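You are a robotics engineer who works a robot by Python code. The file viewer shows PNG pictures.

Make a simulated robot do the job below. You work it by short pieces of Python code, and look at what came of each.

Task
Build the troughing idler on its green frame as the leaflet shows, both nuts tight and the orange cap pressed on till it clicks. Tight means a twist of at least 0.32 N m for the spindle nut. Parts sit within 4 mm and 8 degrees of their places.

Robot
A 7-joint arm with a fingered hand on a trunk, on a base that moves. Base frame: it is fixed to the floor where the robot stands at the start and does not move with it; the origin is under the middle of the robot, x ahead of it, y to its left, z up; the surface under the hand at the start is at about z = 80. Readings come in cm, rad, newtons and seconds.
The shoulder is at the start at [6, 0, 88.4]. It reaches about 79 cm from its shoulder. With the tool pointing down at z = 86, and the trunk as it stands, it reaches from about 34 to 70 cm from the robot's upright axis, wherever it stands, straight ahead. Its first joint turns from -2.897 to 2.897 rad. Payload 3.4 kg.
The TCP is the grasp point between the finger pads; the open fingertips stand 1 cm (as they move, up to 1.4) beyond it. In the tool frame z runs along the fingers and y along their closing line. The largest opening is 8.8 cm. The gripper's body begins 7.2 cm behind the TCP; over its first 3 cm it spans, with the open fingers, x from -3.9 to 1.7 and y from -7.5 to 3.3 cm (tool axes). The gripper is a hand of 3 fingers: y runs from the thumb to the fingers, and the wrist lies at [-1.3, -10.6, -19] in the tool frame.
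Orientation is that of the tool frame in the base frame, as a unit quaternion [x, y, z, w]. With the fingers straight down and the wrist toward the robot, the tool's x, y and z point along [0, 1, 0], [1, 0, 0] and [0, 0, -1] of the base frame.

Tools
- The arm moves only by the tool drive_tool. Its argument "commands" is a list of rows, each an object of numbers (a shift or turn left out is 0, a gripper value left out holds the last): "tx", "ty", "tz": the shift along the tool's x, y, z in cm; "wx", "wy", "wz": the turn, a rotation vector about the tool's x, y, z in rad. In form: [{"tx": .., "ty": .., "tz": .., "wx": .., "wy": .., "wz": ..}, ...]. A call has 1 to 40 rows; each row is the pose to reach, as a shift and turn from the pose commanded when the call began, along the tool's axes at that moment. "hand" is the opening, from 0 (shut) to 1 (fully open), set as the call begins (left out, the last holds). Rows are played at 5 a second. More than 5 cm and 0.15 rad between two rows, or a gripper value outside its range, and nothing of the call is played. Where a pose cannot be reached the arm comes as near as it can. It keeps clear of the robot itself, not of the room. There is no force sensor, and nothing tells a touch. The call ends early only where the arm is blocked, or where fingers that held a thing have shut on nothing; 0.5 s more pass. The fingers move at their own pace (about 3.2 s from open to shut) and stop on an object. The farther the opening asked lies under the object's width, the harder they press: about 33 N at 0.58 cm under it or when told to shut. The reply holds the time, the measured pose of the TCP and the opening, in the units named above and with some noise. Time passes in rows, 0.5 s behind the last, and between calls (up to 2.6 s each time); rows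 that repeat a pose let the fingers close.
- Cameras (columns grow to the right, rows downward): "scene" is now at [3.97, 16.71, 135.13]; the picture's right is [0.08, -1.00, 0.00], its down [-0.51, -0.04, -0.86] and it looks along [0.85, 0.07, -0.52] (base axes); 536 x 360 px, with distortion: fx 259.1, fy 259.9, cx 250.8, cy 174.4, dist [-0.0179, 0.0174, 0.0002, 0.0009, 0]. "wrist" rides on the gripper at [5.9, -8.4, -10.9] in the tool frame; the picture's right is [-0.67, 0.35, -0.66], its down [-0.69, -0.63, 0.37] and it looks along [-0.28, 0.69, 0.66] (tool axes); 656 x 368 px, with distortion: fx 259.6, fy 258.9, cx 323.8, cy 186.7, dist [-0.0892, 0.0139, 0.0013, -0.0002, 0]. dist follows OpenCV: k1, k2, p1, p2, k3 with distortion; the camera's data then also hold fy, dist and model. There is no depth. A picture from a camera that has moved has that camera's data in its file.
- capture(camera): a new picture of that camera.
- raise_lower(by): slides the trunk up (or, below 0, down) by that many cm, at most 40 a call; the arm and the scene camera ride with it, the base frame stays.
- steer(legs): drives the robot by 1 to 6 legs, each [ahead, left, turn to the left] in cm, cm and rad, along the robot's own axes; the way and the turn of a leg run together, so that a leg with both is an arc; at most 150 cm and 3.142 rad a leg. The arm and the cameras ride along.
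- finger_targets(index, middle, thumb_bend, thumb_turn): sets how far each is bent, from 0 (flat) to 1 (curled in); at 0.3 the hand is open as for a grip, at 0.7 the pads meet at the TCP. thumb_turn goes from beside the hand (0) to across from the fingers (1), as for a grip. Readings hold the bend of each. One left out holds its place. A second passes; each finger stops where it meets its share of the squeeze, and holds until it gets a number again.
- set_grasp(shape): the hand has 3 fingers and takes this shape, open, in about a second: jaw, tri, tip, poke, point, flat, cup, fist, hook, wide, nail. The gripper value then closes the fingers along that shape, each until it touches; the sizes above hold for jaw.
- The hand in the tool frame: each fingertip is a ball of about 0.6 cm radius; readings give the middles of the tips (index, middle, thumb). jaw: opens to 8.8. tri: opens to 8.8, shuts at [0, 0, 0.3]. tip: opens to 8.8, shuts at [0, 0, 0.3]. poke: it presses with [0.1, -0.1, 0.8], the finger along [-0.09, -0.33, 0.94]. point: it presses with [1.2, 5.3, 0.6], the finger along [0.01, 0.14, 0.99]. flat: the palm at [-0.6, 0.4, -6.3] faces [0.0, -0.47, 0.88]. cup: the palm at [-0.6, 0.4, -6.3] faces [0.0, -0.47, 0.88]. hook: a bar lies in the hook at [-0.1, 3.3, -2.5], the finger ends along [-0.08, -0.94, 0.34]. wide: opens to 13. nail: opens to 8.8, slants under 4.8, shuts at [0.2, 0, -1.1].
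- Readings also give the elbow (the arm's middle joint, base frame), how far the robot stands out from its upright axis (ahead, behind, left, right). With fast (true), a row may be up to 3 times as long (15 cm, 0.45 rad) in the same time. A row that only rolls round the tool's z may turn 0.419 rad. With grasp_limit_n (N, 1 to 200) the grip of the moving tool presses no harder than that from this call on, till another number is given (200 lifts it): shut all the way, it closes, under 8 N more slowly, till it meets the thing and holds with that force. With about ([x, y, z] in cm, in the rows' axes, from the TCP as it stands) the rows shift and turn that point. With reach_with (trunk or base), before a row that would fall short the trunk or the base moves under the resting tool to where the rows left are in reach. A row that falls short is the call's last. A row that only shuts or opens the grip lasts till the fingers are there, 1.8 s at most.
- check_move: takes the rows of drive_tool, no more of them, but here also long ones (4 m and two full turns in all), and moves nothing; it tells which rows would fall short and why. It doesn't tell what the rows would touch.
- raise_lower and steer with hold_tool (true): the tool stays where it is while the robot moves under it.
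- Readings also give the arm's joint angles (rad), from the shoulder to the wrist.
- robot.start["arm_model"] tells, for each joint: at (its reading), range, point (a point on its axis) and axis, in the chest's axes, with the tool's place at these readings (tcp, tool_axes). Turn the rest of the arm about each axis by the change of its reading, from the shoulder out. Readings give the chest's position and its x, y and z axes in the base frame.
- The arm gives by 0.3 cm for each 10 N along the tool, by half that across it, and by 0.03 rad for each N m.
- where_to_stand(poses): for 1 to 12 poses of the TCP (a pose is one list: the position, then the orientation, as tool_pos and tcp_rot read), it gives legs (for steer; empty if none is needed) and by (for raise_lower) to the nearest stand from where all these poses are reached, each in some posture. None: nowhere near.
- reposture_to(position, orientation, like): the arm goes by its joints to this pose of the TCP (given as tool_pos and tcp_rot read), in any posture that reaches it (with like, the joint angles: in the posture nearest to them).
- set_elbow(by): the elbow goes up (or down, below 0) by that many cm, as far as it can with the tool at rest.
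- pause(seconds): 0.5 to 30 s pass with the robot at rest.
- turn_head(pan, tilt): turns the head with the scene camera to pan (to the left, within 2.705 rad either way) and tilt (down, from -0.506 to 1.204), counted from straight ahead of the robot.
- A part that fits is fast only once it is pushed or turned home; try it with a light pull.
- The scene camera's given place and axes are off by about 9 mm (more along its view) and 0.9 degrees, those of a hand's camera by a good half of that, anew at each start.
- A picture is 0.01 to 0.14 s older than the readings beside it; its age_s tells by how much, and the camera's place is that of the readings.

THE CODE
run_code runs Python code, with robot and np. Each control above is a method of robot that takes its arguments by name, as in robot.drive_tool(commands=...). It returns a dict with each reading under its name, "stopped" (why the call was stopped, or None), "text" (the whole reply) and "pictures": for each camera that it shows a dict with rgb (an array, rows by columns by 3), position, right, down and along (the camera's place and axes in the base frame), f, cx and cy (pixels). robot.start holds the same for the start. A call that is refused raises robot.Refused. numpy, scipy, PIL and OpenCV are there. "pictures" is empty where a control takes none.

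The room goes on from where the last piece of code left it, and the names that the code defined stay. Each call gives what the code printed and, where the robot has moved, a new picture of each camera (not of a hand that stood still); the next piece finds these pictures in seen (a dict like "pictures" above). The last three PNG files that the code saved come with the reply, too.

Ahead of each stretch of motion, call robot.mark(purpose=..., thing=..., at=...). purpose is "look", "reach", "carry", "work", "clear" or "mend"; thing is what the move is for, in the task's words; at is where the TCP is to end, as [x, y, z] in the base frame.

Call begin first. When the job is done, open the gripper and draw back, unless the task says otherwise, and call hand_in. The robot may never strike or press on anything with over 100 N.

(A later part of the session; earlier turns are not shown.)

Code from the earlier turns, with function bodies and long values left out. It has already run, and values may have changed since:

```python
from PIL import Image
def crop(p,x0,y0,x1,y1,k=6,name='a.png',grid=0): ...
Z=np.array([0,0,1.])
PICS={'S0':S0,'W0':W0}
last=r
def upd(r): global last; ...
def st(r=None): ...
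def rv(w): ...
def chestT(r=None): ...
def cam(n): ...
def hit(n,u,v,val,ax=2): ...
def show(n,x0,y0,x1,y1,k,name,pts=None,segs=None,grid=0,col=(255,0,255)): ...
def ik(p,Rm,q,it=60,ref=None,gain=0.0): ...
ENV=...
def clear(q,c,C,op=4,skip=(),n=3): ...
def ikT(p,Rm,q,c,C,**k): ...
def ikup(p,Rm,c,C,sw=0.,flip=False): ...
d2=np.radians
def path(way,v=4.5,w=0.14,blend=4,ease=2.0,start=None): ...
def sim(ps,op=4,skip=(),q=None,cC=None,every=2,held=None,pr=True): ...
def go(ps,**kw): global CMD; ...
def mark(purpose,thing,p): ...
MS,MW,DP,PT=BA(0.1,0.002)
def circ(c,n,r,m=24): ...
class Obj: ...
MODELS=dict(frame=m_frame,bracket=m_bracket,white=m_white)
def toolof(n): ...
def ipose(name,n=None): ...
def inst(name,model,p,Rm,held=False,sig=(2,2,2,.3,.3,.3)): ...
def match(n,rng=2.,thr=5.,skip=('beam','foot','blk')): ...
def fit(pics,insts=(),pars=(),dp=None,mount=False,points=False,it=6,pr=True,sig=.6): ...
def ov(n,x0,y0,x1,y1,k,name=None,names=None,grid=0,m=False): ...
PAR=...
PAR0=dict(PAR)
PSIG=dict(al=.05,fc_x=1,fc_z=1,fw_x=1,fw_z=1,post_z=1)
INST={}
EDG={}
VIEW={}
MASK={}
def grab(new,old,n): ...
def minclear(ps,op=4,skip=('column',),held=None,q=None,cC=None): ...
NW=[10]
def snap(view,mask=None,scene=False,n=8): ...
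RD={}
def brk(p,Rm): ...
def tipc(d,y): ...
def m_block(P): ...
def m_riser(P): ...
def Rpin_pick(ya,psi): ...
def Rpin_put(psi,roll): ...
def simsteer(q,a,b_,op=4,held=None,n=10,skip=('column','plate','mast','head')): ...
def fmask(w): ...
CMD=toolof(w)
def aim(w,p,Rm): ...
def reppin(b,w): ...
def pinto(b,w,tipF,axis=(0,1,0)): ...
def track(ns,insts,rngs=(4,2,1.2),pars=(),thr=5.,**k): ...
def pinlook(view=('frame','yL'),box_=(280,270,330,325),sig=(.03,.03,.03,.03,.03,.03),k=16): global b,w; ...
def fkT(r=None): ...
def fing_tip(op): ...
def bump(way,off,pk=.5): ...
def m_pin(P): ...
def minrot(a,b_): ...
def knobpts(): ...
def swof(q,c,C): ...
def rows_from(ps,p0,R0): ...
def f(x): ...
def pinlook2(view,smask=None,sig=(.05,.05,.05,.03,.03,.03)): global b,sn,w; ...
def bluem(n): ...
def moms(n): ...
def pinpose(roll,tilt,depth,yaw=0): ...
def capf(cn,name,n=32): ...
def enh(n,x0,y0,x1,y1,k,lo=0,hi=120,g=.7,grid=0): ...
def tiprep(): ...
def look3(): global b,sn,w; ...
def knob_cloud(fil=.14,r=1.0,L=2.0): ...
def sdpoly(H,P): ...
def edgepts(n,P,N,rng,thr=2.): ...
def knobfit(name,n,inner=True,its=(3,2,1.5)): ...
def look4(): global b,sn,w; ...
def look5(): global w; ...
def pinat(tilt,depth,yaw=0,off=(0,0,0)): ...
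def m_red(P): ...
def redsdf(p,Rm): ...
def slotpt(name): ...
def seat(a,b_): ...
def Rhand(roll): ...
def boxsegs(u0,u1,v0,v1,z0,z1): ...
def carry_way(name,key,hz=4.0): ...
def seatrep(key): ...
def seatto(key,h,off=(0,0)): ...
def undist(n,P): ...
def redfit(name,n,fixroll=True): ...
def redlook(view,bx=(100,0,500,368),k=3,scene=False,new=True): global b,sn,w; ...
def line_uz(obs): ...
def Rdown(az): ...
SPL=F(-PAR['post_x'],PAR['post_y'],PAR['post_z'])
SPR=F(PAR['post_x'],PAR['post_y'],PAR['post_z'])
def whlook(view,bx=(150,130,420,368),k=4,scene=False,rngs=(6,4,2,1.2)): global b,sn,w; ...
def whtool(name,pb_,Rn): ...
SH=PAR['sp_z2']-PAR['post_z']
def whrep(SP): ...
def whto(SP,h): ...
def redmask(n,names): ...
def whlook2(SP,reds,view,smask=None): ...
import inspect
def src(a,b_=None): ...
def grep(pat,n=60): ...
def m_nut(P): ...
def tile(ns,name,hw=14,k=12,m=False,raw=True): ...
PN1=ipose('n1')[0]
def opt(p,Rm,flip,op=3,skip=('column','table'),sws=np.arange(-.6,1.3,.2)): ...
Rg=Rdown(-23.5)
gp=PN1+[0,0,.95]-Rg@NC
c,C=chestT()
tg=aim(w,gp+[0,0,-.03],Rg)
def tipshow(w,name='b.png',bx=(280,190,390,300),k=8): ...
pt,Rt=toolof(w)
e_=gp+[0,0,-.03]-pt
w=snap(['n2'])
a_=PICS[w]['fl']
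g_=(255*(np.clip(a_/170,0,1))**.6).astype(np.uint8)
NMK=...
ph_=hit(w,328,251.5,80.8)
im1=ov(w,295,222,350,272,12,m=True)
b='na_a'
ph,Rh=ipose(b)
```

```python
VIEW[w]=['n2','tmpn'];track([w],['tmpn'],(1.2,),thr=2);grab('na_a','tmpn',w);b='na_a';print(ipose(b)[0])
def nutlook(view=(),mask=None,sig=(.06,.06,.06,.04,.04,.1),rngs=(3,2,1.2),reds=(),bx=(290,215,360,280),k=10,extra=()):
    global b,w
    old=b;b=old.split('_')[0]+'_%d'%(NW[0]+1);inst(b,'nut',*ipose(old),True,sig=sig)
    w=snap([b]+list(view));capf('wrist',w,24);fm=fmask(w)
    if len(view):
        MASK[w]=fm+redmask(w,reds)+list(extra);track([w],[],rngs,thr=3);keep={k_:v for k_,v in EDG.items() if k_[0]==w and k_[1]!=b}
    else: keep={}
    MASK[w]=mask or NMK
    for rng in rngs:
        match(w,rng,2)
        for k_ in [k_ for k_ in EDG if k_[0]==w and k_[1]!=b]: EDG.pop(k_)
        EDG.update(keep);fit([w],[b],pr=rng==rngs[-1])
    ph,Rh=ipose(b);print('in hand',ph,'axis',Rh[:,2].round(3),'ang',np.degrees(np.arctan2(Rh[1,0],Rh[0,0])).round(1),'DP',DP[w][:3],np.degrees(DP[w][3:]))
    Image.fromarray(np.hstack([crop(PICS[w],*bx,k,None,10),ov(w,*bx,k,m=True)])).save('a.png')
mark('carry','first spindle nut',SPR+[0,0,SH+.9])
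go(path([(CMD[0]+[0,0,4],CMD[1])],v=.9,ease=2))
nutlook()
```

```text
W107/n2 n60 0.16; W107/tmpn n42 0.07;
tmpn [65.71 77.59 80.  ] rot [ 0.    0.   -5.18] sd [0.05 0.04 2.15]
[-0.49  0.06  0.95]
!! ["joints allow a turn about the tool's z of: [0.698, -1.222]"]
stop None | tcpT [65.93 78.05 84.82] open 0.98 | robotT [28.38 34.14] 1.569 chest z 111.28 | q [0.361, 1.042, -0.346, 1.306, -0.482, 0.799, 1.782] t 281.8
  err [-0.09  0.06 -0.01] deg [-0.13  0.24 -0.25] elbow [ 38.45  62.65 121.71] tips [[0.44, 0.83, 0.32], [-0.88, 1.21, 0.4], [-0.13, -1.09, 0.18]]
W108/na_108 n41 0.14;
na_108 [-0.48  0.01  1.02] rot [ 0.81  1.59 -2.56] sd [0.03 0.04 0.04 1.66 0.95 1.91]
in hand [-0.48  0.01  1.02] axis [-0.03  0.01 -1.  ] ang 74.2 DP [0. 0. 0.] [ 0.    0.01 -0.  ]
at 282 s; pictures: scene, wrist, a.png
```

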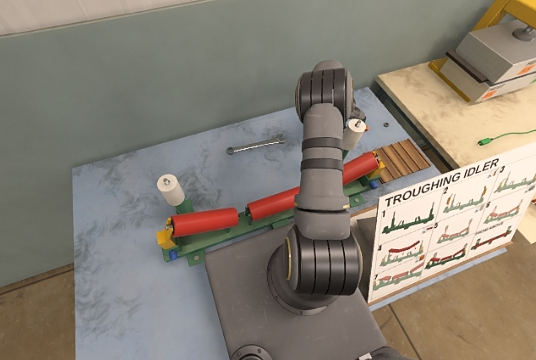

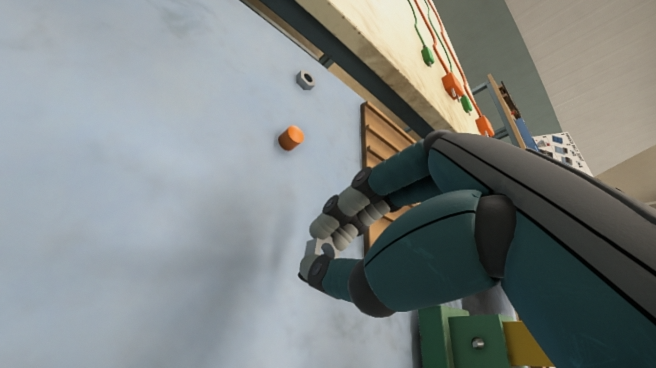

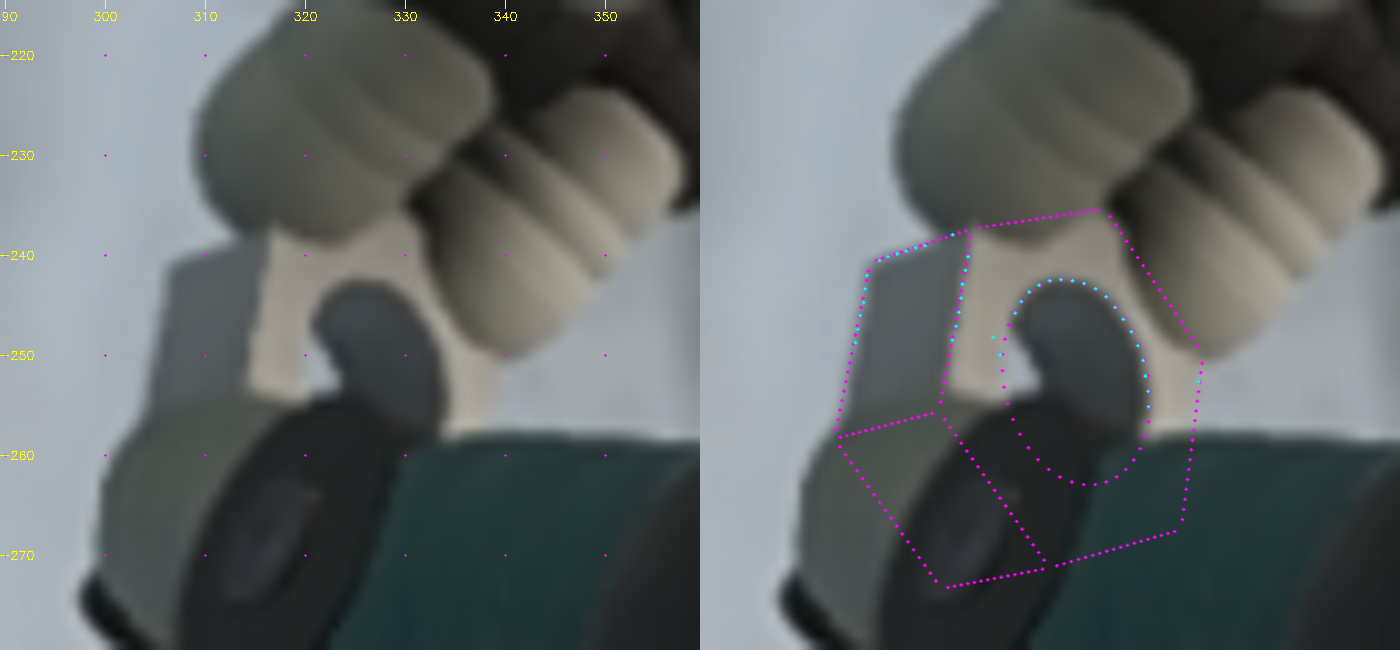

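```python
def m_nut(P):
    o=Obj();r_=P['n_af']/np.sqrt(3);a_=np.arange(6)*np.pi/3;h=P['n_h']
    A,B_=o.prism([(r_*np.cos(t),r_*np.sin(t),0) for t in a_],[(r_*np.cos(t),r_*np.sin(t),h) for t in a_],tag='hex',solid=False)
    ts=np.arange(25)*np.pi/12;ro=P['n_af']/2/np.cos(ts%(np.pi/3)-np.pi/6);ri=P['n_r']*1.012
    I=[o.pts([(r2*np.cos(t),r2*np.sin(t),z_) for r2 in(ri,r3) for z_ in(0,h)]) for t,r3 in zip(ts,ro)]
    for k in range(24): o.hull.append(I[k]+I[k+1])
    o.cyl((0,0,0),(0,0,h),P['n_r'],'hole',solid=False);return o.done()
MODELS['nut']=m_nut;PAR['n_h']=.8;PAR['n_af']=1.7;PAR['n_r']=.525
NMK=[[(305,220),(308,234),(313,238),(317,236),(320,240),(326,240),(331,238),(333,244),(336,250),(340,252),(352,250),(360,220)],[(295,262),(299,258),(305,253.5),(312,253),(319,254),(324,253.3),(332,257),(365,257),(365,300),(295,300)]]
MASK[w]=NMK;INST[b]['sig']=np.array([.1,.1,.1,.08,.08,.1]);track([w],[b],(2,1.2,1),thr=2);ph,Rh=ipose(b);print(ph,Rh[:,2].round(3));ov(w,290,215,360,280,12,'a.png',m=True)
def nuttool(pb,az,name=None):
    ph,Rh=ipose(name or b);Rn=Rdown(az);Rm=minrot(Rn@Rh[:,2],Z)@Rn;return np.array(pb,float)-Rm@ph,Rm
HN=np.array([[*(ph+[0,0,-.4]),1.05]])
way=[(CMD[0]+[0,0,9],Rdown(-20)),(np.array([64.5,76,102]),Rdown(20)),(np.array([61,72.5,107]),Rdown(85)),(np.array([58.5,69.8,107]),Rdown(150)),nuttool(SPR+[0,0,SH+2],190),nuttool(SPR+[0,0,SH+1.1],192)]
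psC=path(way,v=3.5,w=.145,blend=4,ease=2.5);qe=sim(psC,1.5,('column',),held=HN,every=3);print(swof(qe,c,C),minclear(psC,1.5,held=HN))
```

```text
W108/na_108 n48 0.09;
na_108 [-0.48  0.01  1.02] rot [ 1.2   2.07 -2.91] sd [0.04 0.05 0.06 1.5  1.01 1.83]
[-0.48  0.01  1.02] [-0.04  0.02 -1.  ]
0 [66.01 78.   86.2 ] [ 0.36  1.   -0.35  1.33 -0.49  0.8   1.76] e0.0 dq0.04 [(5.3, 'table', 'tip'), (5.3, 'wR', 'hand2')] (4.5, 'table')
3 [65.74 77.63 95.32] [ 0.36  0.71 -0.34  1.49 -0.54  0.79  1.55] e0.0 dq0.12 [(6.2, 'wR', 'hand3'), (7.1, 'spR', 'hand3')] (9.1, 'wR')
6 [ 64.81  76.41 100.3 ] [ 0.47  0.44 -0.25  1.73 -0.59  0.55  1.14] e0.0 dq0.17 [(6.3, 'wR', 'fing'), (7.1, 'spR', 'hand6')] (7.8, 'wR')
9 [ 63.63  75.13 103.24] [ 0.82  0.27  0.04  1.84 -0.28  0.4   0.38] e0.0 dq0.30 [(5.7, 'wR', 'fing'), (6.2, 'spR', 'fing')] (6.4, 'wR')
12 [ 62.32  73.82 105.11] [ 1.3   0.24  0.45  1.85  0.27  0.48 -0.58] e0.0 dq0.29 [(5.1, 'wR', 'tip'), (5.7, 'spR', 'tip')] (5.6, 'wR')
15 [ 61.04  72.53 106.84] [ 1.51  0.28  0.6   1.76  0.48  0.76 -1.16] e0.0 dq0.15 [(5.3, 'spR', 'tip'), (5.6, 'wR', 'tip')] (5.6, 'wR')
18 [ 60.07  71.49 107.  ] [ 1.56  0.41  0.66  1.62  0.43  1.05 -1.5 ] e0.0 dq0.10 [(4.8, 'spR', 'tip'), (5.4, 'wR', 'tip')] (4.7, 'spR')
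21 [ 59.13  70.48 107.  ] [ 1.53  0.56  0.7   1.44  0.31  1.33 -1.75] e0.0 dq0.09 [(4.1, 'spR', 'tip'), (5.2, 'wR', 'tip')] (3.8, 'spR')
24 [ 58.22  69.39 106.71] [ 1.46  0.68  0.73  1.29  0.16  1.58 -2.  ] e0.0 dq0.09 [(3.2, 'spR', 'tip'), (4.7, 'leaf', 'upper')] (2.8, 'spR')
27 [ 57.38  68.13 105.82] [ 1.4   0.76  0.77  1.22 -0.    1.78 -2.3 ] e0.0 dq0.10 [(2.4, 'spR', 'tip'), (3.7, 'leaf', 'upper')] (1.6, 'spR')
29 [ 57.13  67.73 104.64] [ 1.38  0.79  0.78  1.22 -0.08  1.82 -2.42] e0.0 dq0.04 [(1.3, 'spR', 'tip'), (2.8, 'wR', 'tip')] (0.4, 'spR')
(np.float64(-0.5452553282850752), array([ 48.04,  46.64, 127.81])) {'arm': (1.3, 'spR', 'tip', 29), 'held': (0.4, 'spR', 29), 'e': np.float64(0.01), 'dq': np.float64(0.34), 'q': array([ 1.38,  0.79,  0.78,  1.22, -0.08,  1.82, -2.42])}
at 282 s; pictures: a.png
```

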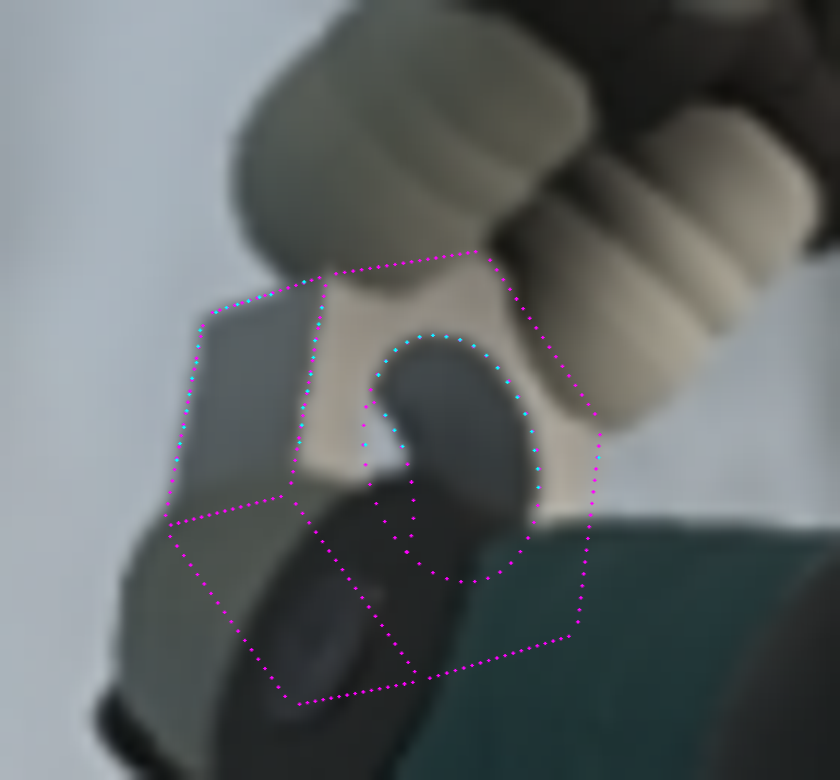

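```python
for th in (15,25,35):
    tl=lambda az,t:Rdown(az)@rv([d2(t),0,0])
    way=[(CMD[0]+[0,0,9],tl(-18,th*.3)),(np.array([64.5,76,102]),tl(20,th)),(np.array([61,72.5,107]),tl(85,th)),(np.array([58.5,69.8,107]),tl(150,th*.4)),nuttool(SPR+[0,0,SH+2],188),nuttool(SPR+[0,0,SH+1.0],192)]
    psC=path(way,v=3.5,w=.145,blend=4,ease=2.5);m=minclear(psC[:-3],1.5,held=HN);print(th,len(psC),swof(m['q'],c,C),m,minclear(psC,1.5,('column','spR','wR','table'))['arm'])
```

```text
15 30 (np.float64(-0.4635418363127607), array([ 46.75,  45.72, 129.51])) {'arm': (2.5, 'spR', 'tip', 26), 'held': (1.8, 'spR', 26), 'e': np.float64(0.01), 'dq': np.float64(0.21), 'q': array([ 1.41,  0.7 ,  0.73,  1.27,  0.06,  1.69, -2.21])} (3.4, 'leaf', 'upper', 29)
25 30 (np.float64(-0.47503492031625616), array([ 46.64,  45.53, 129.68])) {'arm': (2.5, 'spR', 'tip', 26), 'held': (1.8, 'spR', 26), 'e': np.float64(0.01), 'dq': np.float64(0.2), 'q': array([ 1.42,  0.7 ,  0.75,  1.28,  0.03,  1.68, -2.19])} (3.3, 'leaf', 'upper', 29)
35 31 (np.float64(-0.4778005029267214), array([ 46.49,  45.48, 129.84])) {'arm': (2.4, 'spR', 'tip', 27), 'held': (1.8, 'spR', 27), 'e': np.float64(0.01), 'dq': np.float64(0.21), 'q': array([ 1.42,  0.69,  0.77,  1.29,  0.01,  1.67, -2.19])} (3.3, 'leaf', 'upper', 30)
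at 282 s; pictures: none, as the robot has not moved
```

```python
way=[(CMD[0]+[0,0,9],tl(-18,3)),(np.array([64.5,76,102]),tl(20,8)),(np.array([61,72.5,107]),tl(85,8)),(np.array([58.5,69.8,107]),tl(150,3)),nuttool(SPR+[0,0,SH+2],188),nuttool(SPR+[0,0,SH+1.0],192)]
psC=path(way,v=3.5,w=.145,blend=4,ease=2.5)
for sw in(.26,.5,.7,.9):
    q0,_=ikup(*CMD,c,C,sw,False);m=minclear(psC,1.5,('column','spR','wR','table'),q=q0);print(sw,swof(q0,c,C)[1],swof(m['q'],c,C)[0],m['arm'],m['q'])
    m2=minclear([nuttool(SPR+[0,0,SH-.3],a_) for a_ in np.arange(192,-111,-10)],1.5,('column','spR','wR','table'),q=m['q']);print('   ',swof(m2['q'],c,C)[0],m2['arm'],m2['q'],m2['e'],m2['dq'])
grep(r'set_elbow',8)
```

```text
0.26 [ 38.68  62.22 121.92] -0.5672778097250384 (3.2, 'leaf', 'upper', 29) [ 1.39  0.8   0.81  1.22 -0.1   1.82 -2.41]
    1.3840918798333508 (3.1, 'leaf', 'upper', 0) [ 2.86 -1.24  1.51  1.35  0.74  1.86  1.97] 13.45 0.41
0.5 [ 35.88  63.86 120.64] -0.3010103364362908 (4.1, 'leaf', 'upper', 29) [ 1.2   0.71  0.46  1.22  0.1   1.82 -2.56]
    -0.4850308335086221 (3.3, 'leaf', 'upper', 29) [ 1.1   0.8   0.69  1.21 -0.54  1.96  3.  ] 0.01 0.61
0.7 [ 33.74  64.99 119.01] -0.12339946941817073 (4.7, 'leaf', 'upper', 29) [ 1.04  0.67  0.19  1.22  0.22  1.83 -2.65]
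    -0.3147046275337282 (4.2, 'leaf', 'upper', 30) [ 0.98  0.74  0.47  1.21 -0.43  1.92  2.92] 0.01 0.65
0.9 [ 31.87  65.86 116.95] 0.03470142450086082 (5.2, 'leaf', 'upper', 29) [ 0.88  0.67 -0.05  1.22  0.34  1.85 -2.73]
    -0.13340899274209167 (5.1, 'leaf', 'upper', 0) [ 0.82  0.7   0.2   1.21 -0.3   1.88  2.82] 0.01 0.66
code128 4 if sw0>.2: upd(robot.set_elbow(by=float(e1[2]-e0[2])));st();print(swof(np.array(last['joint angles']),c,C))
code155 0 upd(robot.set_elbow(by=-3.0));st();print(swof(np.array(last['joint angles']),c,C))
code215 5 grep(r'set_elbow',8)
at 282 s; pictures: none, as the robot has not moved
```

```python
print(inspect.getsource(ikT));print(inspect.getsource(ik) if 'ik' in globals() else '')
for sw in(0,.3,.6):
    q,_=ikup(*nuttool(SPR+[0,0,SH-.3],192),c,C,sw,False);print('sw',sw);dm=0
    for i,a_ in enumerate(np.arange(192,-111,-5)):
        q2,e=ikT(*nuttool(SPR+[0,0,SH-.3],a_),q,c,C);dm=max(dm,np.abs(q2-q).max()/d2(5));q=q2
        if i%5==0: print(a_,q,'e%.2f rate%.1f sw%.2f'%(e,dm,swof(q,c,C)[0]),clear(q,c,C,1.5,('column','spR','wR','table','rR','yR'),1));dm=0
```

```text
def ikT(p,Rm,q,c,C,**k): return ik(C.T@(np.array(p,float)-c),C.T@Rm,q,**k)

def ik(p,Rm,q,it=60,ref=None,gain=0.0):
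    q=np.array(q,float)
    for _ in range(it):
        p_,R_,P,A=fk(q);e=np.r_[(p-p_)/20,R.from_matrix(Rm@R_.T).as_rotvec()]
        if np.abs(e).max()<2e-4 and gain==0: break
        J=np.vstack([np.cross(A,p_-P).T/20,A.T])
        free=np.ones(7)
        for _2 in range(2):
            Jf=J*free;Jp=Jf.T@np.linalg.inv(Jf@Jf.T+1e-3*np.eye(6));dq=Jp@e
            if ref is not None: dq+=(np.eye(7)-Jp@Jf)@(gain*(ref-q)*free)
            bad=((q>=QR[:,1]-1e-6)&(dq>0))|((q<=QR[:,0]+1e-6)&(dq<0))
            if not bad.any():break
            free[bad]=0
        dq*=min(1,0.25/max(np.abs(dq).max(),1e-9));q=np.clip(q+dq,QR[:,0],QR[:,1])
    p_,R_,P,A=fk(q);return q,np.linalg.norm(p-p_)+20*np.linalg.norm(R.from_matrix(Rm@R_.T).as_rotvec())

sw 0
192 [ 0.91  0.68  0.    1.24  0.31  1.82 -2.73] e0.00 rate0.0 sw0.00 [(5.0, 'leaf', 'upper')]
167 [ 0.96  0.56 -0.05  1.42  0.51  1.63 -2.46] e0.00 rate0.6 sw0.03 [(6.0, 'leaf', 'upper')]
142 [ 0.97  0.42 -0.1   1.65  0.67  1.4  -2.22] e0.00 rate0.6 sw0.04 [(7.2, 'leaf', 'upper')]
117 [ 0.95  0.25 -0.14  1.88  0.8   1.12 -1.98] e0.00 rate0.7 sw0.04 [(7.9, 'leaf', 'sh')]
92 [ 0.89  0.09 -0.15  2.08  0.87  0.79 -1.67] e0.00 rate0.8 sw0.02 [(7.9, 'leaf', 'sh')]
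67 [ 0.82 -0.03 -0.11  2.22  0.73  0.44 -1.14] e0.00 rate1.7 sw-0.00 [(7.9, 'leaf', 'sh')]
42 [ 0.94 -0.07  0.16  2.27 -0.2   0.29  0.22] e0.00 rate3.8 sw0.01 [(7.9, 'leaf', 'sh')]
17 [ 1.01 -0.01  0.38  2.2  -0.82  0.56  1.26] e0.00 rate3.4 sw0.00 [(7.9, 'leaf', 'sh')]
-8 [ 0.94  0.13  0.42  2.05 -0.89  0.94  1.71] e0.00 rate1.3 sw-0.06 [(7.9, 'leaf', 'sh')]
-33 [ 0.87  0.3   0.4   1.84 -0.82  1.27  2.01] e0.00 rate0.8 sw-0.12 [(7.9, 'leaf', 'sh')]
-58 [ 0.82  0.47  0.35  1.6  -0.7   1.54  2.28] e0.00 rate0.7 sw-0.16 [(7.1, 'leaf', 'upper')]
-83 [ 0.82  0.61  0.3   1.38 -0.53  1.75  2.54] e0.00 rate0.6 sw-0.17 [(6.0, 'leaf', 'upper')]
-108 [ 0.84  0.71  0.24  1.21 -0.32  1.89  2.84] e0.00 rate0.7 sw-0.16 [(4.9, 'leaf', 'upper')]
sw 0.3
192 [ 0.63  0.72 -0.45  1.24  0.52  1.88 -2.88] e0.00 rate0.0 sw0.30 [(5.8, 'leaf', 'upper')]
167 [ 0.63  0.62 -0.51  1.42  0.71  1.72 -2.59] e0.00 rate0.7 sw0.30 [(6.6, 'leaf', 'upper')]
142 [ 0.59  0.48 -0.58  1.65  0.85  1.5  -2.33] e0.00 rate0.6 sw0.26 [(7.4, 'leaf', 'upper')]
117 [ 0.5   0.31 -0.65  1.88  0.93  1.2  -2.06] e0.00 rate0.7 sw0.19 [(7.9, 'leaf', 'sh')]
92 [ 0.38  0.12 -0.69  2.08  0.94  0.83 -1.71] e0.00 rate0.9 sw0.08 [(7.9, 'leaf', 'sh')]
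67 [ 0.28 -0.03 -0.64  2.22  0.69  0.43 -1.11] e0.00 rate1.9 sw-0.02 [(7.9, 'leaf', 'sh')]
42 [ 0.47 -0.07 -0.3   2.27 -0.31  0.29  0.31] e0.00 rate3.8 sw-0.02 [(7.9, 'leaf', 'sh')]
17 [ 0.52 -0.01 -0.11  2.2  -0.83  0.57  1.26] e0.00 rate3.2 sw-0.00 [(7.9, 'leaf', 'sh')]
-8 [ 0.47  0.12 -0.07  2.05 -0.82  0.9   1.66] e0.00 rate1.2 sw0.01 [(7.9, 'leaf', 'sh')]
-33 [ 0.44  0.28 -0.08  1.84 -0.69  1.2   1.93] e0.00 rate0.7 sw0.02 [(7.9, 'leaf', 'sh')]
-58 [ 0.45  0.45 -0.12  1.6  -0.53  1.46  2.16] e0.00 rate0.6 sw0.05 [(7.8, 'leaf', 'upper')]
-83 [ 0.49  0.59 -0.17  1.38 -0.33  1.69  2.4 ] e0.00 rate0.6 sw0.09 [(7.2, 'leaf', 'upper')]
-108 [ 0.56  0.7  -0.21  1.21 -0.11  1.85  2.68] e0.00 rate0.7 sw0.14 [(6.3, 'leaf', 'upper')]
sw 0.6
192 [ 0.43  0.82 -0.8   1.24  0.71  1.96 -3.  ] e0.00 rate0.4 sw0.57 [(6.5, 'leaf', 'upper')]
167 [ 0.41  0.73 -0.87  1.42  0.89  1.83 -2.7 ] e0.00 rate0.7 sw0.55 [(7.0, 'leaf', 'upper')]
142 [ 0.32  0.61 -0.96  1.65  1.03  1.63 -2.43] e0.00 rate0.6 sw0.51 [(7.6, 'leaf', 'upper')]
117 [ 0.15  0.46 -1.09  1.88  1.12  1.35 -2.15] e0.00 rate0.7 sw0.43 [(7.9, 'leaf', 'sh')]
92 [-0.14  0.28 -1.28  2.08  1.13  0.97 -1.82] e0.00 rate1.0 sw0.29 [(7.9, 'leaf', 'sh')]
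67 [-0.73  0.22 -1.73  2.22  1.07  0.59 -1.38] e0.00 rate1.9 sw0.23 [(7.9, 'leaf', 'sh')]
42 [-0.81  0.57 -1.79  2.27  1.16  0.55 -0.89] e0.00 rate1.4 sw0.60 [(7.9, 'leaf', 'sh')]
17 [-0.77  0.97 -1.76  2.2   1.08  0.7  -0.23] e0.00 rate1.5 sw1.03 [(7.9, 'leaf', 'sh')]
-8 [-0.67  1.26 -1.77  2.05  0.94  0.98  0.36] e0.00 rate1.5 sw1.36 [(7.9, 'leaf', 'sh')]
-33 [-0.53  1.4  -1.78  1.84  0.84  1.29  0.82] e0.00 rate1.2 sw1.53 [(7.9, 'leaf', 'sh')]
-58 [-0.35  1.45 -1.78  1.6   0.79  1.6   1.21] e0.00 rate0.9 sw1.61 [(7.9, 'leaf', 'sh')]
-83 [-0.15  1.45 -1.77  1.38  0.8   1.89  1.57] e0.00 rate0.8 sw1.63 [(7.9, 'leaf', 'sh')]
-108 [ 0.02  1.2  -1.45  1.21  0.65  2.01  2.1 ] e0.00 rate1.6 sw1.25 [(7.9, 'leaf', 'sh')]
at 282 s; pictures: none, as the robot has not moved
```

```python
upd(robot.set_elbow(by=-4.5));st();c,C=chestT();print(swof(np.array(last['joint angles']),c,C))
psC=path(way,v=3.5,w=.145,blend=4,ease=2.5);m=minclear(psC[:-3],1.5,held=HN);print(m);assert m['arm'][0]>1.5 and m['held'][0]>1 and m['e']<.05
go(psC);print(swof(np.array(last['joint angles']),c,C))
nutlook(['frame','wR'],reds=['rR','rC','rL'],bx=(270,210,370,300),k=7);ov(w,0,0,656,368,2,'b.png',m=True)
def nutrep(SP):
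    p,Rm=ipose(b,w);print('nut bottom-stud top',p-SP-[0,0,SH],'axis',Rm[:,2].round(3),'ang',np.degrees(np.arctan2(Rm[1,0],Rm[0,0])).round(1))
nutrep(SPR)
```

```text
stop None | tcpT [65.93 78.07 84.8 ] open 1.18 | robotT [28.38 34.14] -34.164 chest z 111.25 | q [0.038, 1.258, -0.909, 1.306, 0.302, 0.771, 1.342] t 283.2
(np.float64(0.862244349573497), array([ 32.41,  65.64, 117.27]))
{'arm': (2.5, 'spR', 'tip', 26), 'held': (1.8, 'spR', 26), 'e': np.float64(0.0), 'dq': np.float64(0.21), 'q': array([ 0.92,  0.61, -0.05,  1.26,  0.45,  1.77, -2.47])}
!! ["joints allow a turn about the tool's z of: [2.443, -0.873]"]
stop None | tcpT [ 57.13  67.75 104.53] open 1.26 | robotT [28.38 34.14] -34.164 chest z 111.25 | q [0.923, 0.672, 0.014, 1.211, 0.311, 1.85, -2.71] t 289.7
  err [ 0.    0.02 -0.01] deg [ 0.17  0.29 -0.1 ] elbow [ 43.59  51.31 129.56] tips [[0.52, 0.81, 0.33], [-0.94, 1.17, 0.28], [0.0, -1.19, 0.21]]
(np.float64(-0.008834067399650748), array([ 43.76,  51.76, 129.5 ]))
W109/na_109 n25 0.37; W109/frame n274 0.33; W109/wR n135 0.28;
W109/na_109 n46 0.13; W109/frame n274 0.33; W109/wR n135 0.28;
na_109 [-0.51 -0.01  1.02] rot [ 0.05 -2.09  1.1 ] sd [0.03 0.03 0.04 1.17 0.91 1.8 ]
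in hand [-0.51 -0.01  1.02] axis [-0.    0.02 -1.  ] ang 74.9 DP [ 0.19  0.02 -0.14] [-0.18  0.25 -0.1 ]
nut bottom-stud top [ 0.13 -0.03  0.94] axis [ 0.02 -0.04  1.  ] ang -153.3
at 290 s; pictures: scene, wrist, a.png, b.png
```

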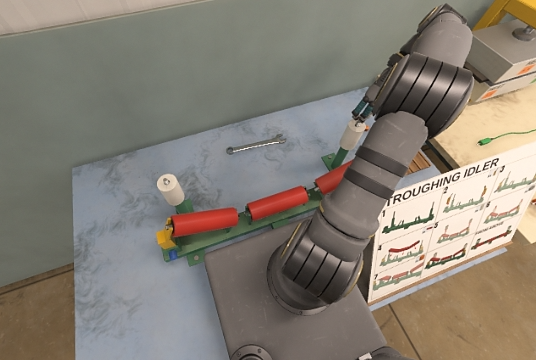

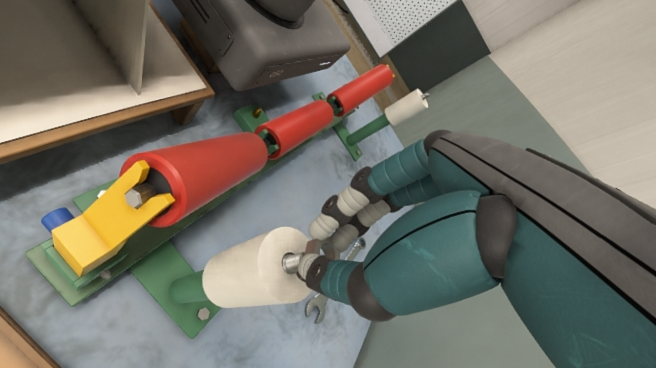

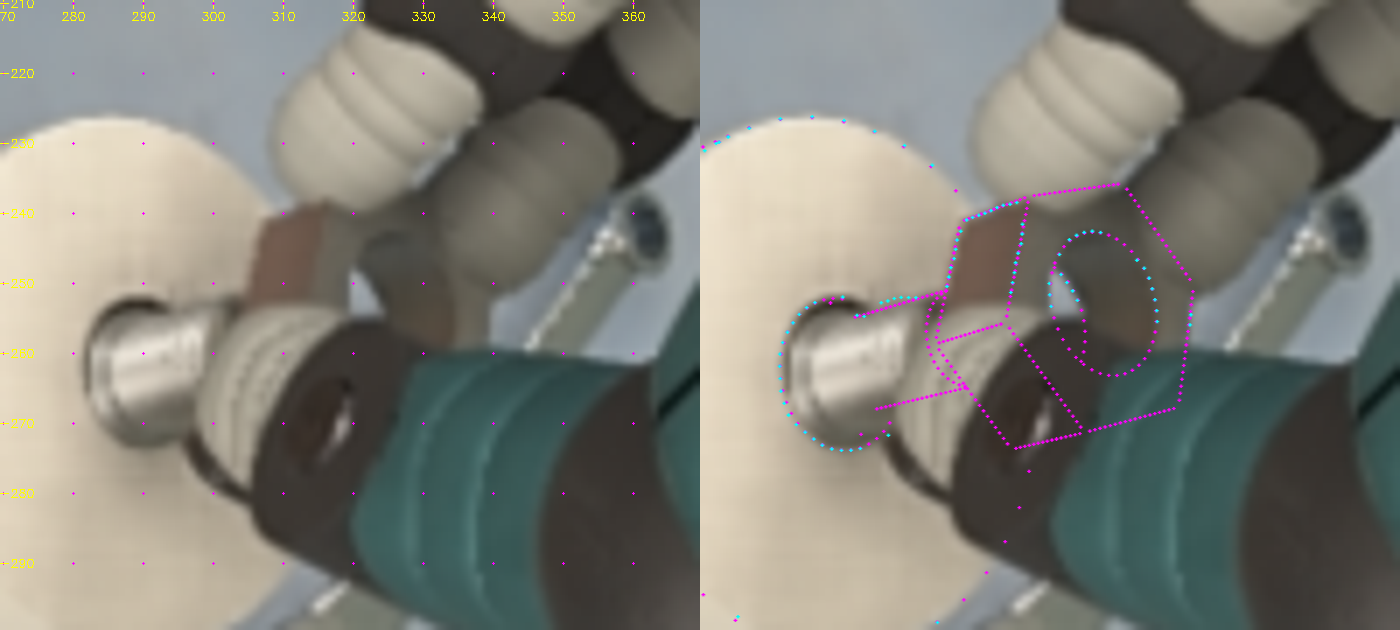

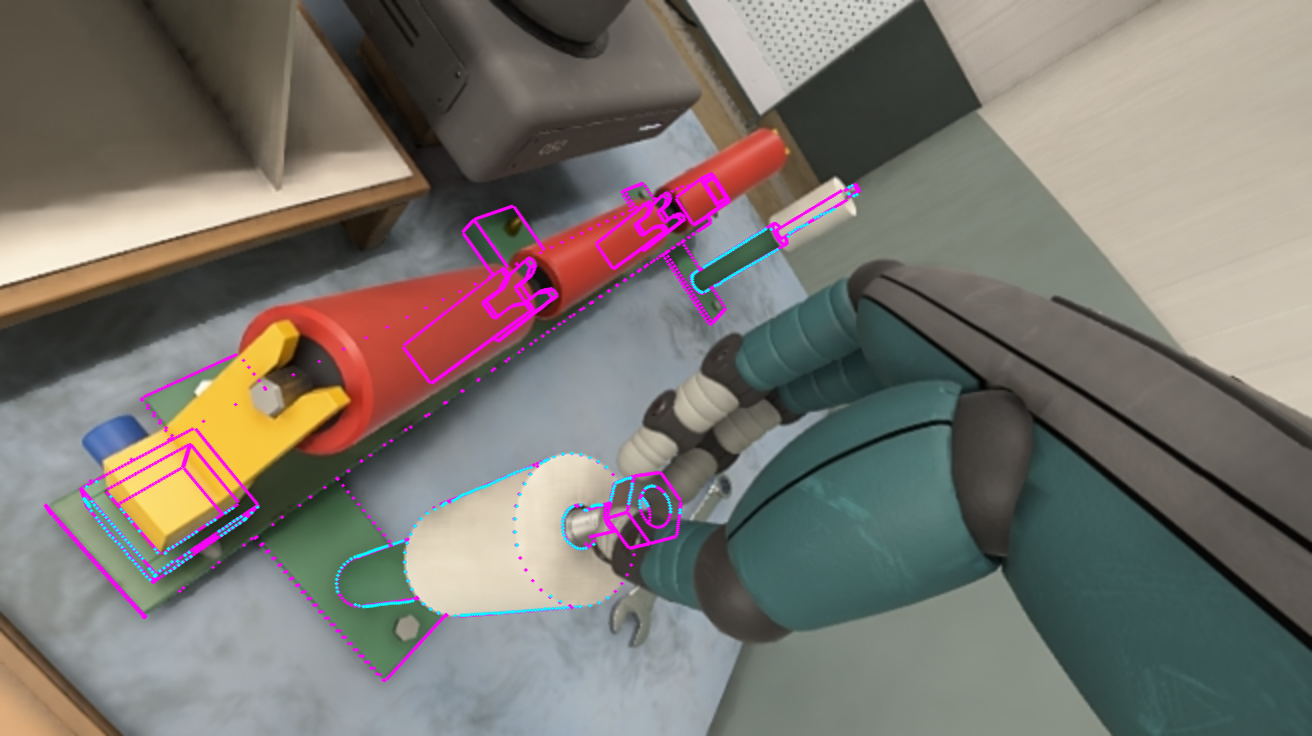

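```python
import types
def uses():
    U_={}
    def names(co):
        s_=set(co.co_names)
        for k in co.co_consts:
            if isinstance(k,types.CodeType): s_|=names(k)
        return s_
    for k,f in list(globals().items())+list(ENV.items()):
        if isinstance(f,types.FunctionType) and f.__globals__ is globals():
            for n in names(f.__code__):
                if n in globals() and not isinstance(globals()[n],(types.FunctionType,types.ModuleType)): U_.setdefault(n,[]).append(k)
    return U_
for k,v in sorted(uses().items()): print(k,v[:6])
grep(r'(^|;|\s)th=',10)
```

```text
AP ['fk']
AR ['fk']
ATCP ['fk']
AX ['fk']
C ['samples', 'opt']
C0 ['probe']
CMD ['path', 'chk', 'go', 'sync', 'hold', 'toward']
C_ ['fkT']
ConvexHull ['tris', 'sdpoly', 'knobfit', 'look4']
DP ['cam', 'toolof', 'fit', 'rep', 'look3', 'look4']
E ['samples']
EDG ['match', 'eres', 'fit', 'ov', 'nutlook']
ENV ['clear', 'sim', 'setbody', 'simj', 'minclear', 'simsteer']
EXTRA ['fit']
HANDM ['redfit']
HR ['pinpose', 'pinat', 'tiprep', 'look4', 'look5']
HS ['spheres']
HUE ['match']
INST ['ipose', 'inst', 'samples', 'match', 'eres', 'fit']
KC ['knobfit', 'look4']
LOG ['go']
MASK ['match', 'snap', 'look3', 'look4', 'redfit', 'whlook2']
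MODELS ['samples', 'fit']
MP ['toolof']
MR ['toolof']
MS ['cam', 'fit']
MW ['cam', 'fit']
NMK ['nutlook']
NW ['snap', 'retrack', 'pinlook', 'pinlook2', 'look3', 'look4']
OBS ['add', 'BA', 'fit']
Obj ['m_frame', 'm_bracket', 'm_white', 'm_pin', 'm_block', 'm_riser']
PAR ['samples', 'fit', 'tipc', 'reppin', 'pinto', 'pinpose']
PAR0 ['fit']
PICS ['cap', 'rawpose', 'BA', 'rayT', 'prj', 'show']
PM ['pinlook', 'pinlook2', 'look3', 'knobfit', 'look4', 'look5']
PSIG ['fit']
PT ['fit']
QA ['fk']
QR ['ik', 'ev']
R ['rv', 'bpose', 'toolT', 'rows_from', 'ik', 'ikup']
R0 ['probe']
RC_ ['redfit', 'redmask']
RD ['snap', 'tipshow']
RF ['pinat']
RNG ['opt']
Rb1 ['block']
Rleaf ['leaf']
Rsup ['sup']
S0 ['s3']
SEAT ['carry_way', 'seatrep', 'seatto']
SH ['nutrep']
SM ['look3', 'look4']
Slerp ['dense', 'timeit']
TB ['B', 'rawpose', 'bpose', 'toolT', 'chestT']
TIPS7 ['tipres']
U ['T']
V ['T', 'spos', 'tris', 'samples']
VIEW ['match', 'ov', 'snap', 'look3', 'look4', 'look5']
W0 ['w2']
Z ['T', 'ikup', 'Rpin_pick', 'swof', 'seat', 'whtool']
b ['pinlook', 'pinpose', 'knobpts', 'pinlook2', 'pinat', 'tiprep']
c ['opt']
c0 ['probe']
c_ ['dense', 'samples', 'heldsph', 'fkT', 'knobpts', 'knob_cloud']
d2 ['Rpick', 'Rfront', 'Rfork', 'brk', 'Rpin_pick', 'Rpin_put']
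last ['upd', 'leg_to', 'st', 'toolT', 'chestT', 'sim']
p0 ['probe']
pb1 ['block']
ps ['probe']
r ['spos', 'tris', 'samples']
r_ ['cap', 'BA', 'rows_from', 'ik', 'dense', 'timeit']
rc ['seat']
robot ['cap', 'probe', 'chk', 'go', 'mark', 'repost']
roll ['sdpoly', 'knobfit']
s ['go']
sn ['pinlook2', 'look3', 'look4', 'redlook', 'whlook', 'whlook2']
th ['leg_to', 'st']
w ['pinlook', 'pinlook2', 'pinat', 'tiprep', 'look3', 'look4']
x ['BA', 'pnp', 'knobfit', 'redfit']
code3 1 th=np.radians(-42.5); U=np.array([np.cos(th),np.sin(th),0]);V=np.array([-np.sin(th),np.cos(th),0]);Z=np.array([0,0,1.])
code6 1 th=np.radians(-42.0); U=np.array([np.cos(th),np.sin(th),0]);V=np.array([-np.sin(th),np.cos(th),0])
at 290 s; pictures: none, as the robot has not moved
```

```python
th=np.radians(-42.0);st()
def m_stud(P):
    o=Obj();o.cyl((0,0,7.9),(0,0,P['t_z0']),P['t_r0'],'sp',ends=(0,1));o.cyl((0,0,P['t_z0']),(0,0,P['t_z1']),P['t_r1'],'thr',ends=(0,1));o.cyl((0,0,P['t_z1']),(0,0,P['t_z2']),P['t_r2'],'thr2',solid=False,ends=(0,1));return o.done()
for k_,v_ in dict(t_z0=8.15,t_r0=.59,t_z1=9.5,t_r1=.5,t_z2=9.6,t_r2=.4).items(): PAR[k_]=PAR0[k_]=v_;PSIG[k_]=.05
m_frame0=MODELS['frame']
def m_frame2(P):
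    o=m_frame0(P);o.C=[t for t in o.C if t[3][:2] not in('sp','th')];o.S=[t for t in o.S if t[3][:2] not in('sp','th')];return o
MODELS.update(stud=m_stud,frame=m_frame2)
inst('tR','stud',SPR,np.eye(3),False,sig=(.03,.03,0,0,0,0));inst('tL','stud',SPL,np.eye(3),False,sig=(.03,.03,0,0,0,0))
VIEW['W103']=['frame','wR','tR'];VIEW['W94']=['frame','yL','wL','tL']
Image.fromarray(np.vstack([np.hstack([crop(PICS[n],335,218,390,265,12,None,5),ov(n,335,218,390,265,12)]) for n in('W103','W94')])).save('a.png')
```

```text
stop None | tcpT [ 57.13  67.75 104.53] open 1.26 | robotT [28.38 34.14] 1.569 chest z 111.25 | q [0.923, 0.672, 0.014, 1.211, 0.311, 1.85, -2.71] t 289.7
at 290 s; pictures: a.png
```

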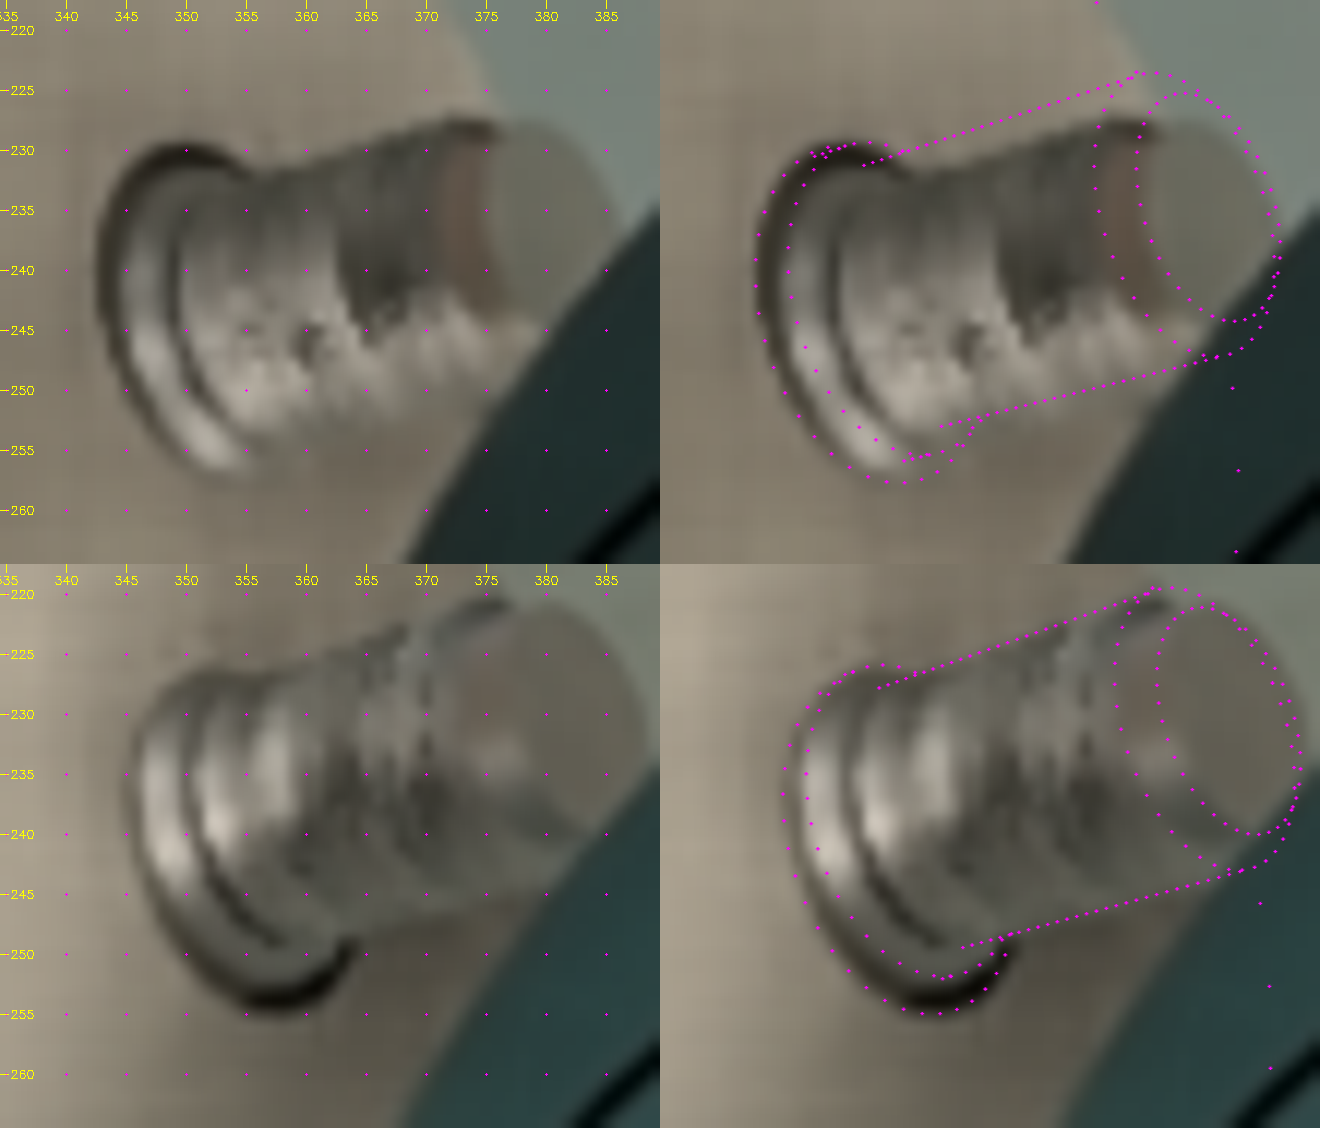

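```python
INST['tR']['sig'][:2]=.1;INST['tL']['sig'][:2]=.1
for k_ in('t_z0','t_z1','t_z2'):PSIG[k_]=.1
THM=[(296,262),(299,255),(305,252.5),(312,252),(319,253.5),(324,253.3),(332,257),(365,257),(365,305),(305,300),(295,275)]
w109=w;VIEW[w]=['frame','wR','tR','yR2'];MASK[w]=[THM,[(304,215),(304,256),(345,260),(380,200)]]+fmask(w)[:2]+redmask(w,['rR','rC','rL'])+[[(380,85),(435,85),(435,130),(380,130)]]
track(['W103','W109','W94'],['tR','wR','tL'],(3,2,1.2,1),pars=('t_z0','t_r0','t_z1','t_r1','t_z2','t_r2'),thr=2)
Image.fromarray(np.hstack([ov('W103',335,218,390,265,9,m=True),ov('W94',335,218,390,265,9,m=True),ov('W109',270,233,325,280,9,m=True)])).save('a.png')
print(ipose('tR')[0]-SPR,ipose('tL')[0]-SPL,DP[w]);nutrep(ipose('tR')[0])
```

```text
W103/frame n72 0.52; W103/wR n80 0.14; W103/tR n38 0.17; W109/frame n236 0.30; W109/wR n118 0.13; W109/tR n22 0.27; W109/yR2 n156 0.21; W94/frame n147 0.24; W94/yL n111 0.26; W94/wL n79 0.18; W94/tL n36 0.16;
tR [57.   68.24 92.94] rot [0. 0. 0.] sd [0.02 0.02]
wR [56.93 68.25 92.95] rot [-0.15 -0.05 -0.  ] sd [0.01 0.01 0.03 0.1  0.09 0.57]
tL [ 6.93 68.31 92.94] rot [0. 0. 0.] sd [0.04 0.02]
t_z0 8.088(0.03), t_r0 0.619(0.01), t_z1 9.463(0.03), t_r1 0.505(0.01), t_z2 9.595(0.03), t_r2 0.407(0.01)
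[0.01 0.01 0.  ] [-0.07  0.02  0.  ] [ 0.07  0.   -0.06 -0.    0.   -0.  ]
nut bottom-stud top [ 0.05 -0.04  0.98] axis [ 0.01 -0.04  1.  ] ang -153.2
at 290 s; pictures: a.png
```

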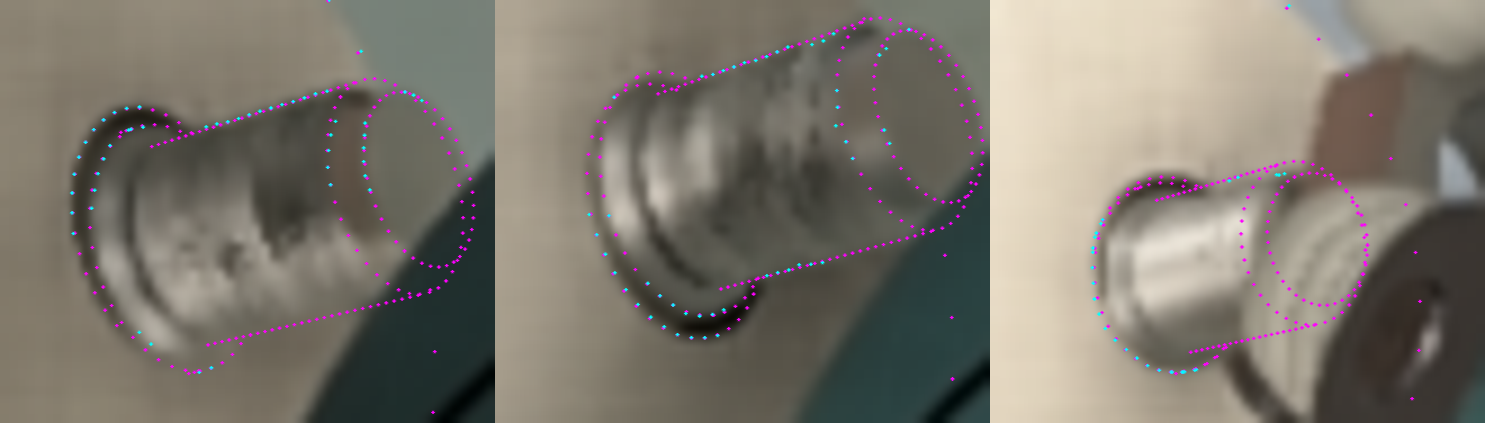

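```python
TR_=ipose('tR')[0];TL_=SPL+.5*(ipose('tL')[0]-SPL)
def nutlook(view=(),mask=None,sig=(.06,.06,.06,.04,.04,.1),rngs=(3,2,1.2),bx=(280,215,360,290),k=8,extra=()):
    global b,w
    old=b;b=old.split('_')[0]+'_%d'%(NW[0]+1);inst(b,'nut',*ipose(old),True,sig=sig);dp0=np.array(DP.get(w,np.zeros(6)))
    w=snap([b]+list(view));capf('wrist',w,24);keep={}
    if len(view):
        MASK[w]=fmask(w)+redmask(w,['rR','rC','rL'])+list(extra)
        for rng in (5,)+tuple(rngs):
            match(w,rng,3);EDG.pop((w,b),None);fit([w],[],pr=False)
        keep={k_:v for k_,v in EDG.items() if k_[0]==w}
    MASK[w]=mask or NMK
    for rng in rngs:
        match(w,rng,2)
        for k_ in [k_ for k_ in EDG if k_[0]==w and k_[1]!=b]: EDG.pop(k_)
        EDG.update(keep);fit([w],[b],pr=rng==rngs[-1])
    ph,Rh=ipose(b);print('in hand',ph,'axis',Rh[:,2].round(3),'ang',np.degrees(np.arctan2(Rh[1,0],Rh[0,0])).round(1),'DP',DP[w][:3],np.degrees(DP[w][3:]))
    Image.fromarray(np.hstack([crop(PICS[w],*bx,k,None,10),ov(w,*bx,k,m=True)])).save('a.png')
def nutto(SP,h):
    p,Rm=ipose(b,w);pt,Rt=toolof(w);D=minrot(-Rt[:,2],Z);return SP+[0,0,SH+h]+D@(CMD[0]-p),D@CMD[1]
VR=['frame','wR','tR','yR2','wL'];VL=['frame','wL','tL','yL','wR']
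go(path([nutto(TR_,.27)],v=.25,ease=1.2))
nutlook(VR);nutrep(TR_)
```

```text
!! ["joints allow a turn about the tool's z of: [2.269, -0.873]"]
stop None | tcpT [ 56.99  67.85 103.83] open 1.26 | robotT [28.38 34.14] 1.569 chest z 111.25 | q [0.897, 0.665, 0.007, 1.236, 0.281, 1.817, -2.686] t 290.9
  err [-0.06  0.04 -0.01] deg [ 0.35  0.32 -0.16] elbow [ 42.91  52.1  129.68] tips [[0.52, 0.81, 0.33], [-0.94, 1.17, 0.28], [0.0, -1.19, 0.21]]
W110/na_110 n50 0.11; W110/frame n255 0.26; W110/wR n114 0.12; W110/tR n15 0.59; W110/yR2 n145 0.19; W110/wL n84 0.23;
na_110 [-0.52 -0.02  1.01] rot [-0.23 -0.38  1.48] sd [0.03 0.03 0.04 1.18 0.86 1.73]
in hand [-0.52 -0.02  1.01] axis [ 0.    0.01 -1.  ] ang 76.4 DP [ 0.02 -0.05 -0.02] [-0.17  0.03 -0.  ]
nut bottom-stud top [-0.03 -0.02  0.28] axis [-0.01 -0.01  1.  ] ang -154.6
at 291 s; pictures: scene, wrist, a.png
```

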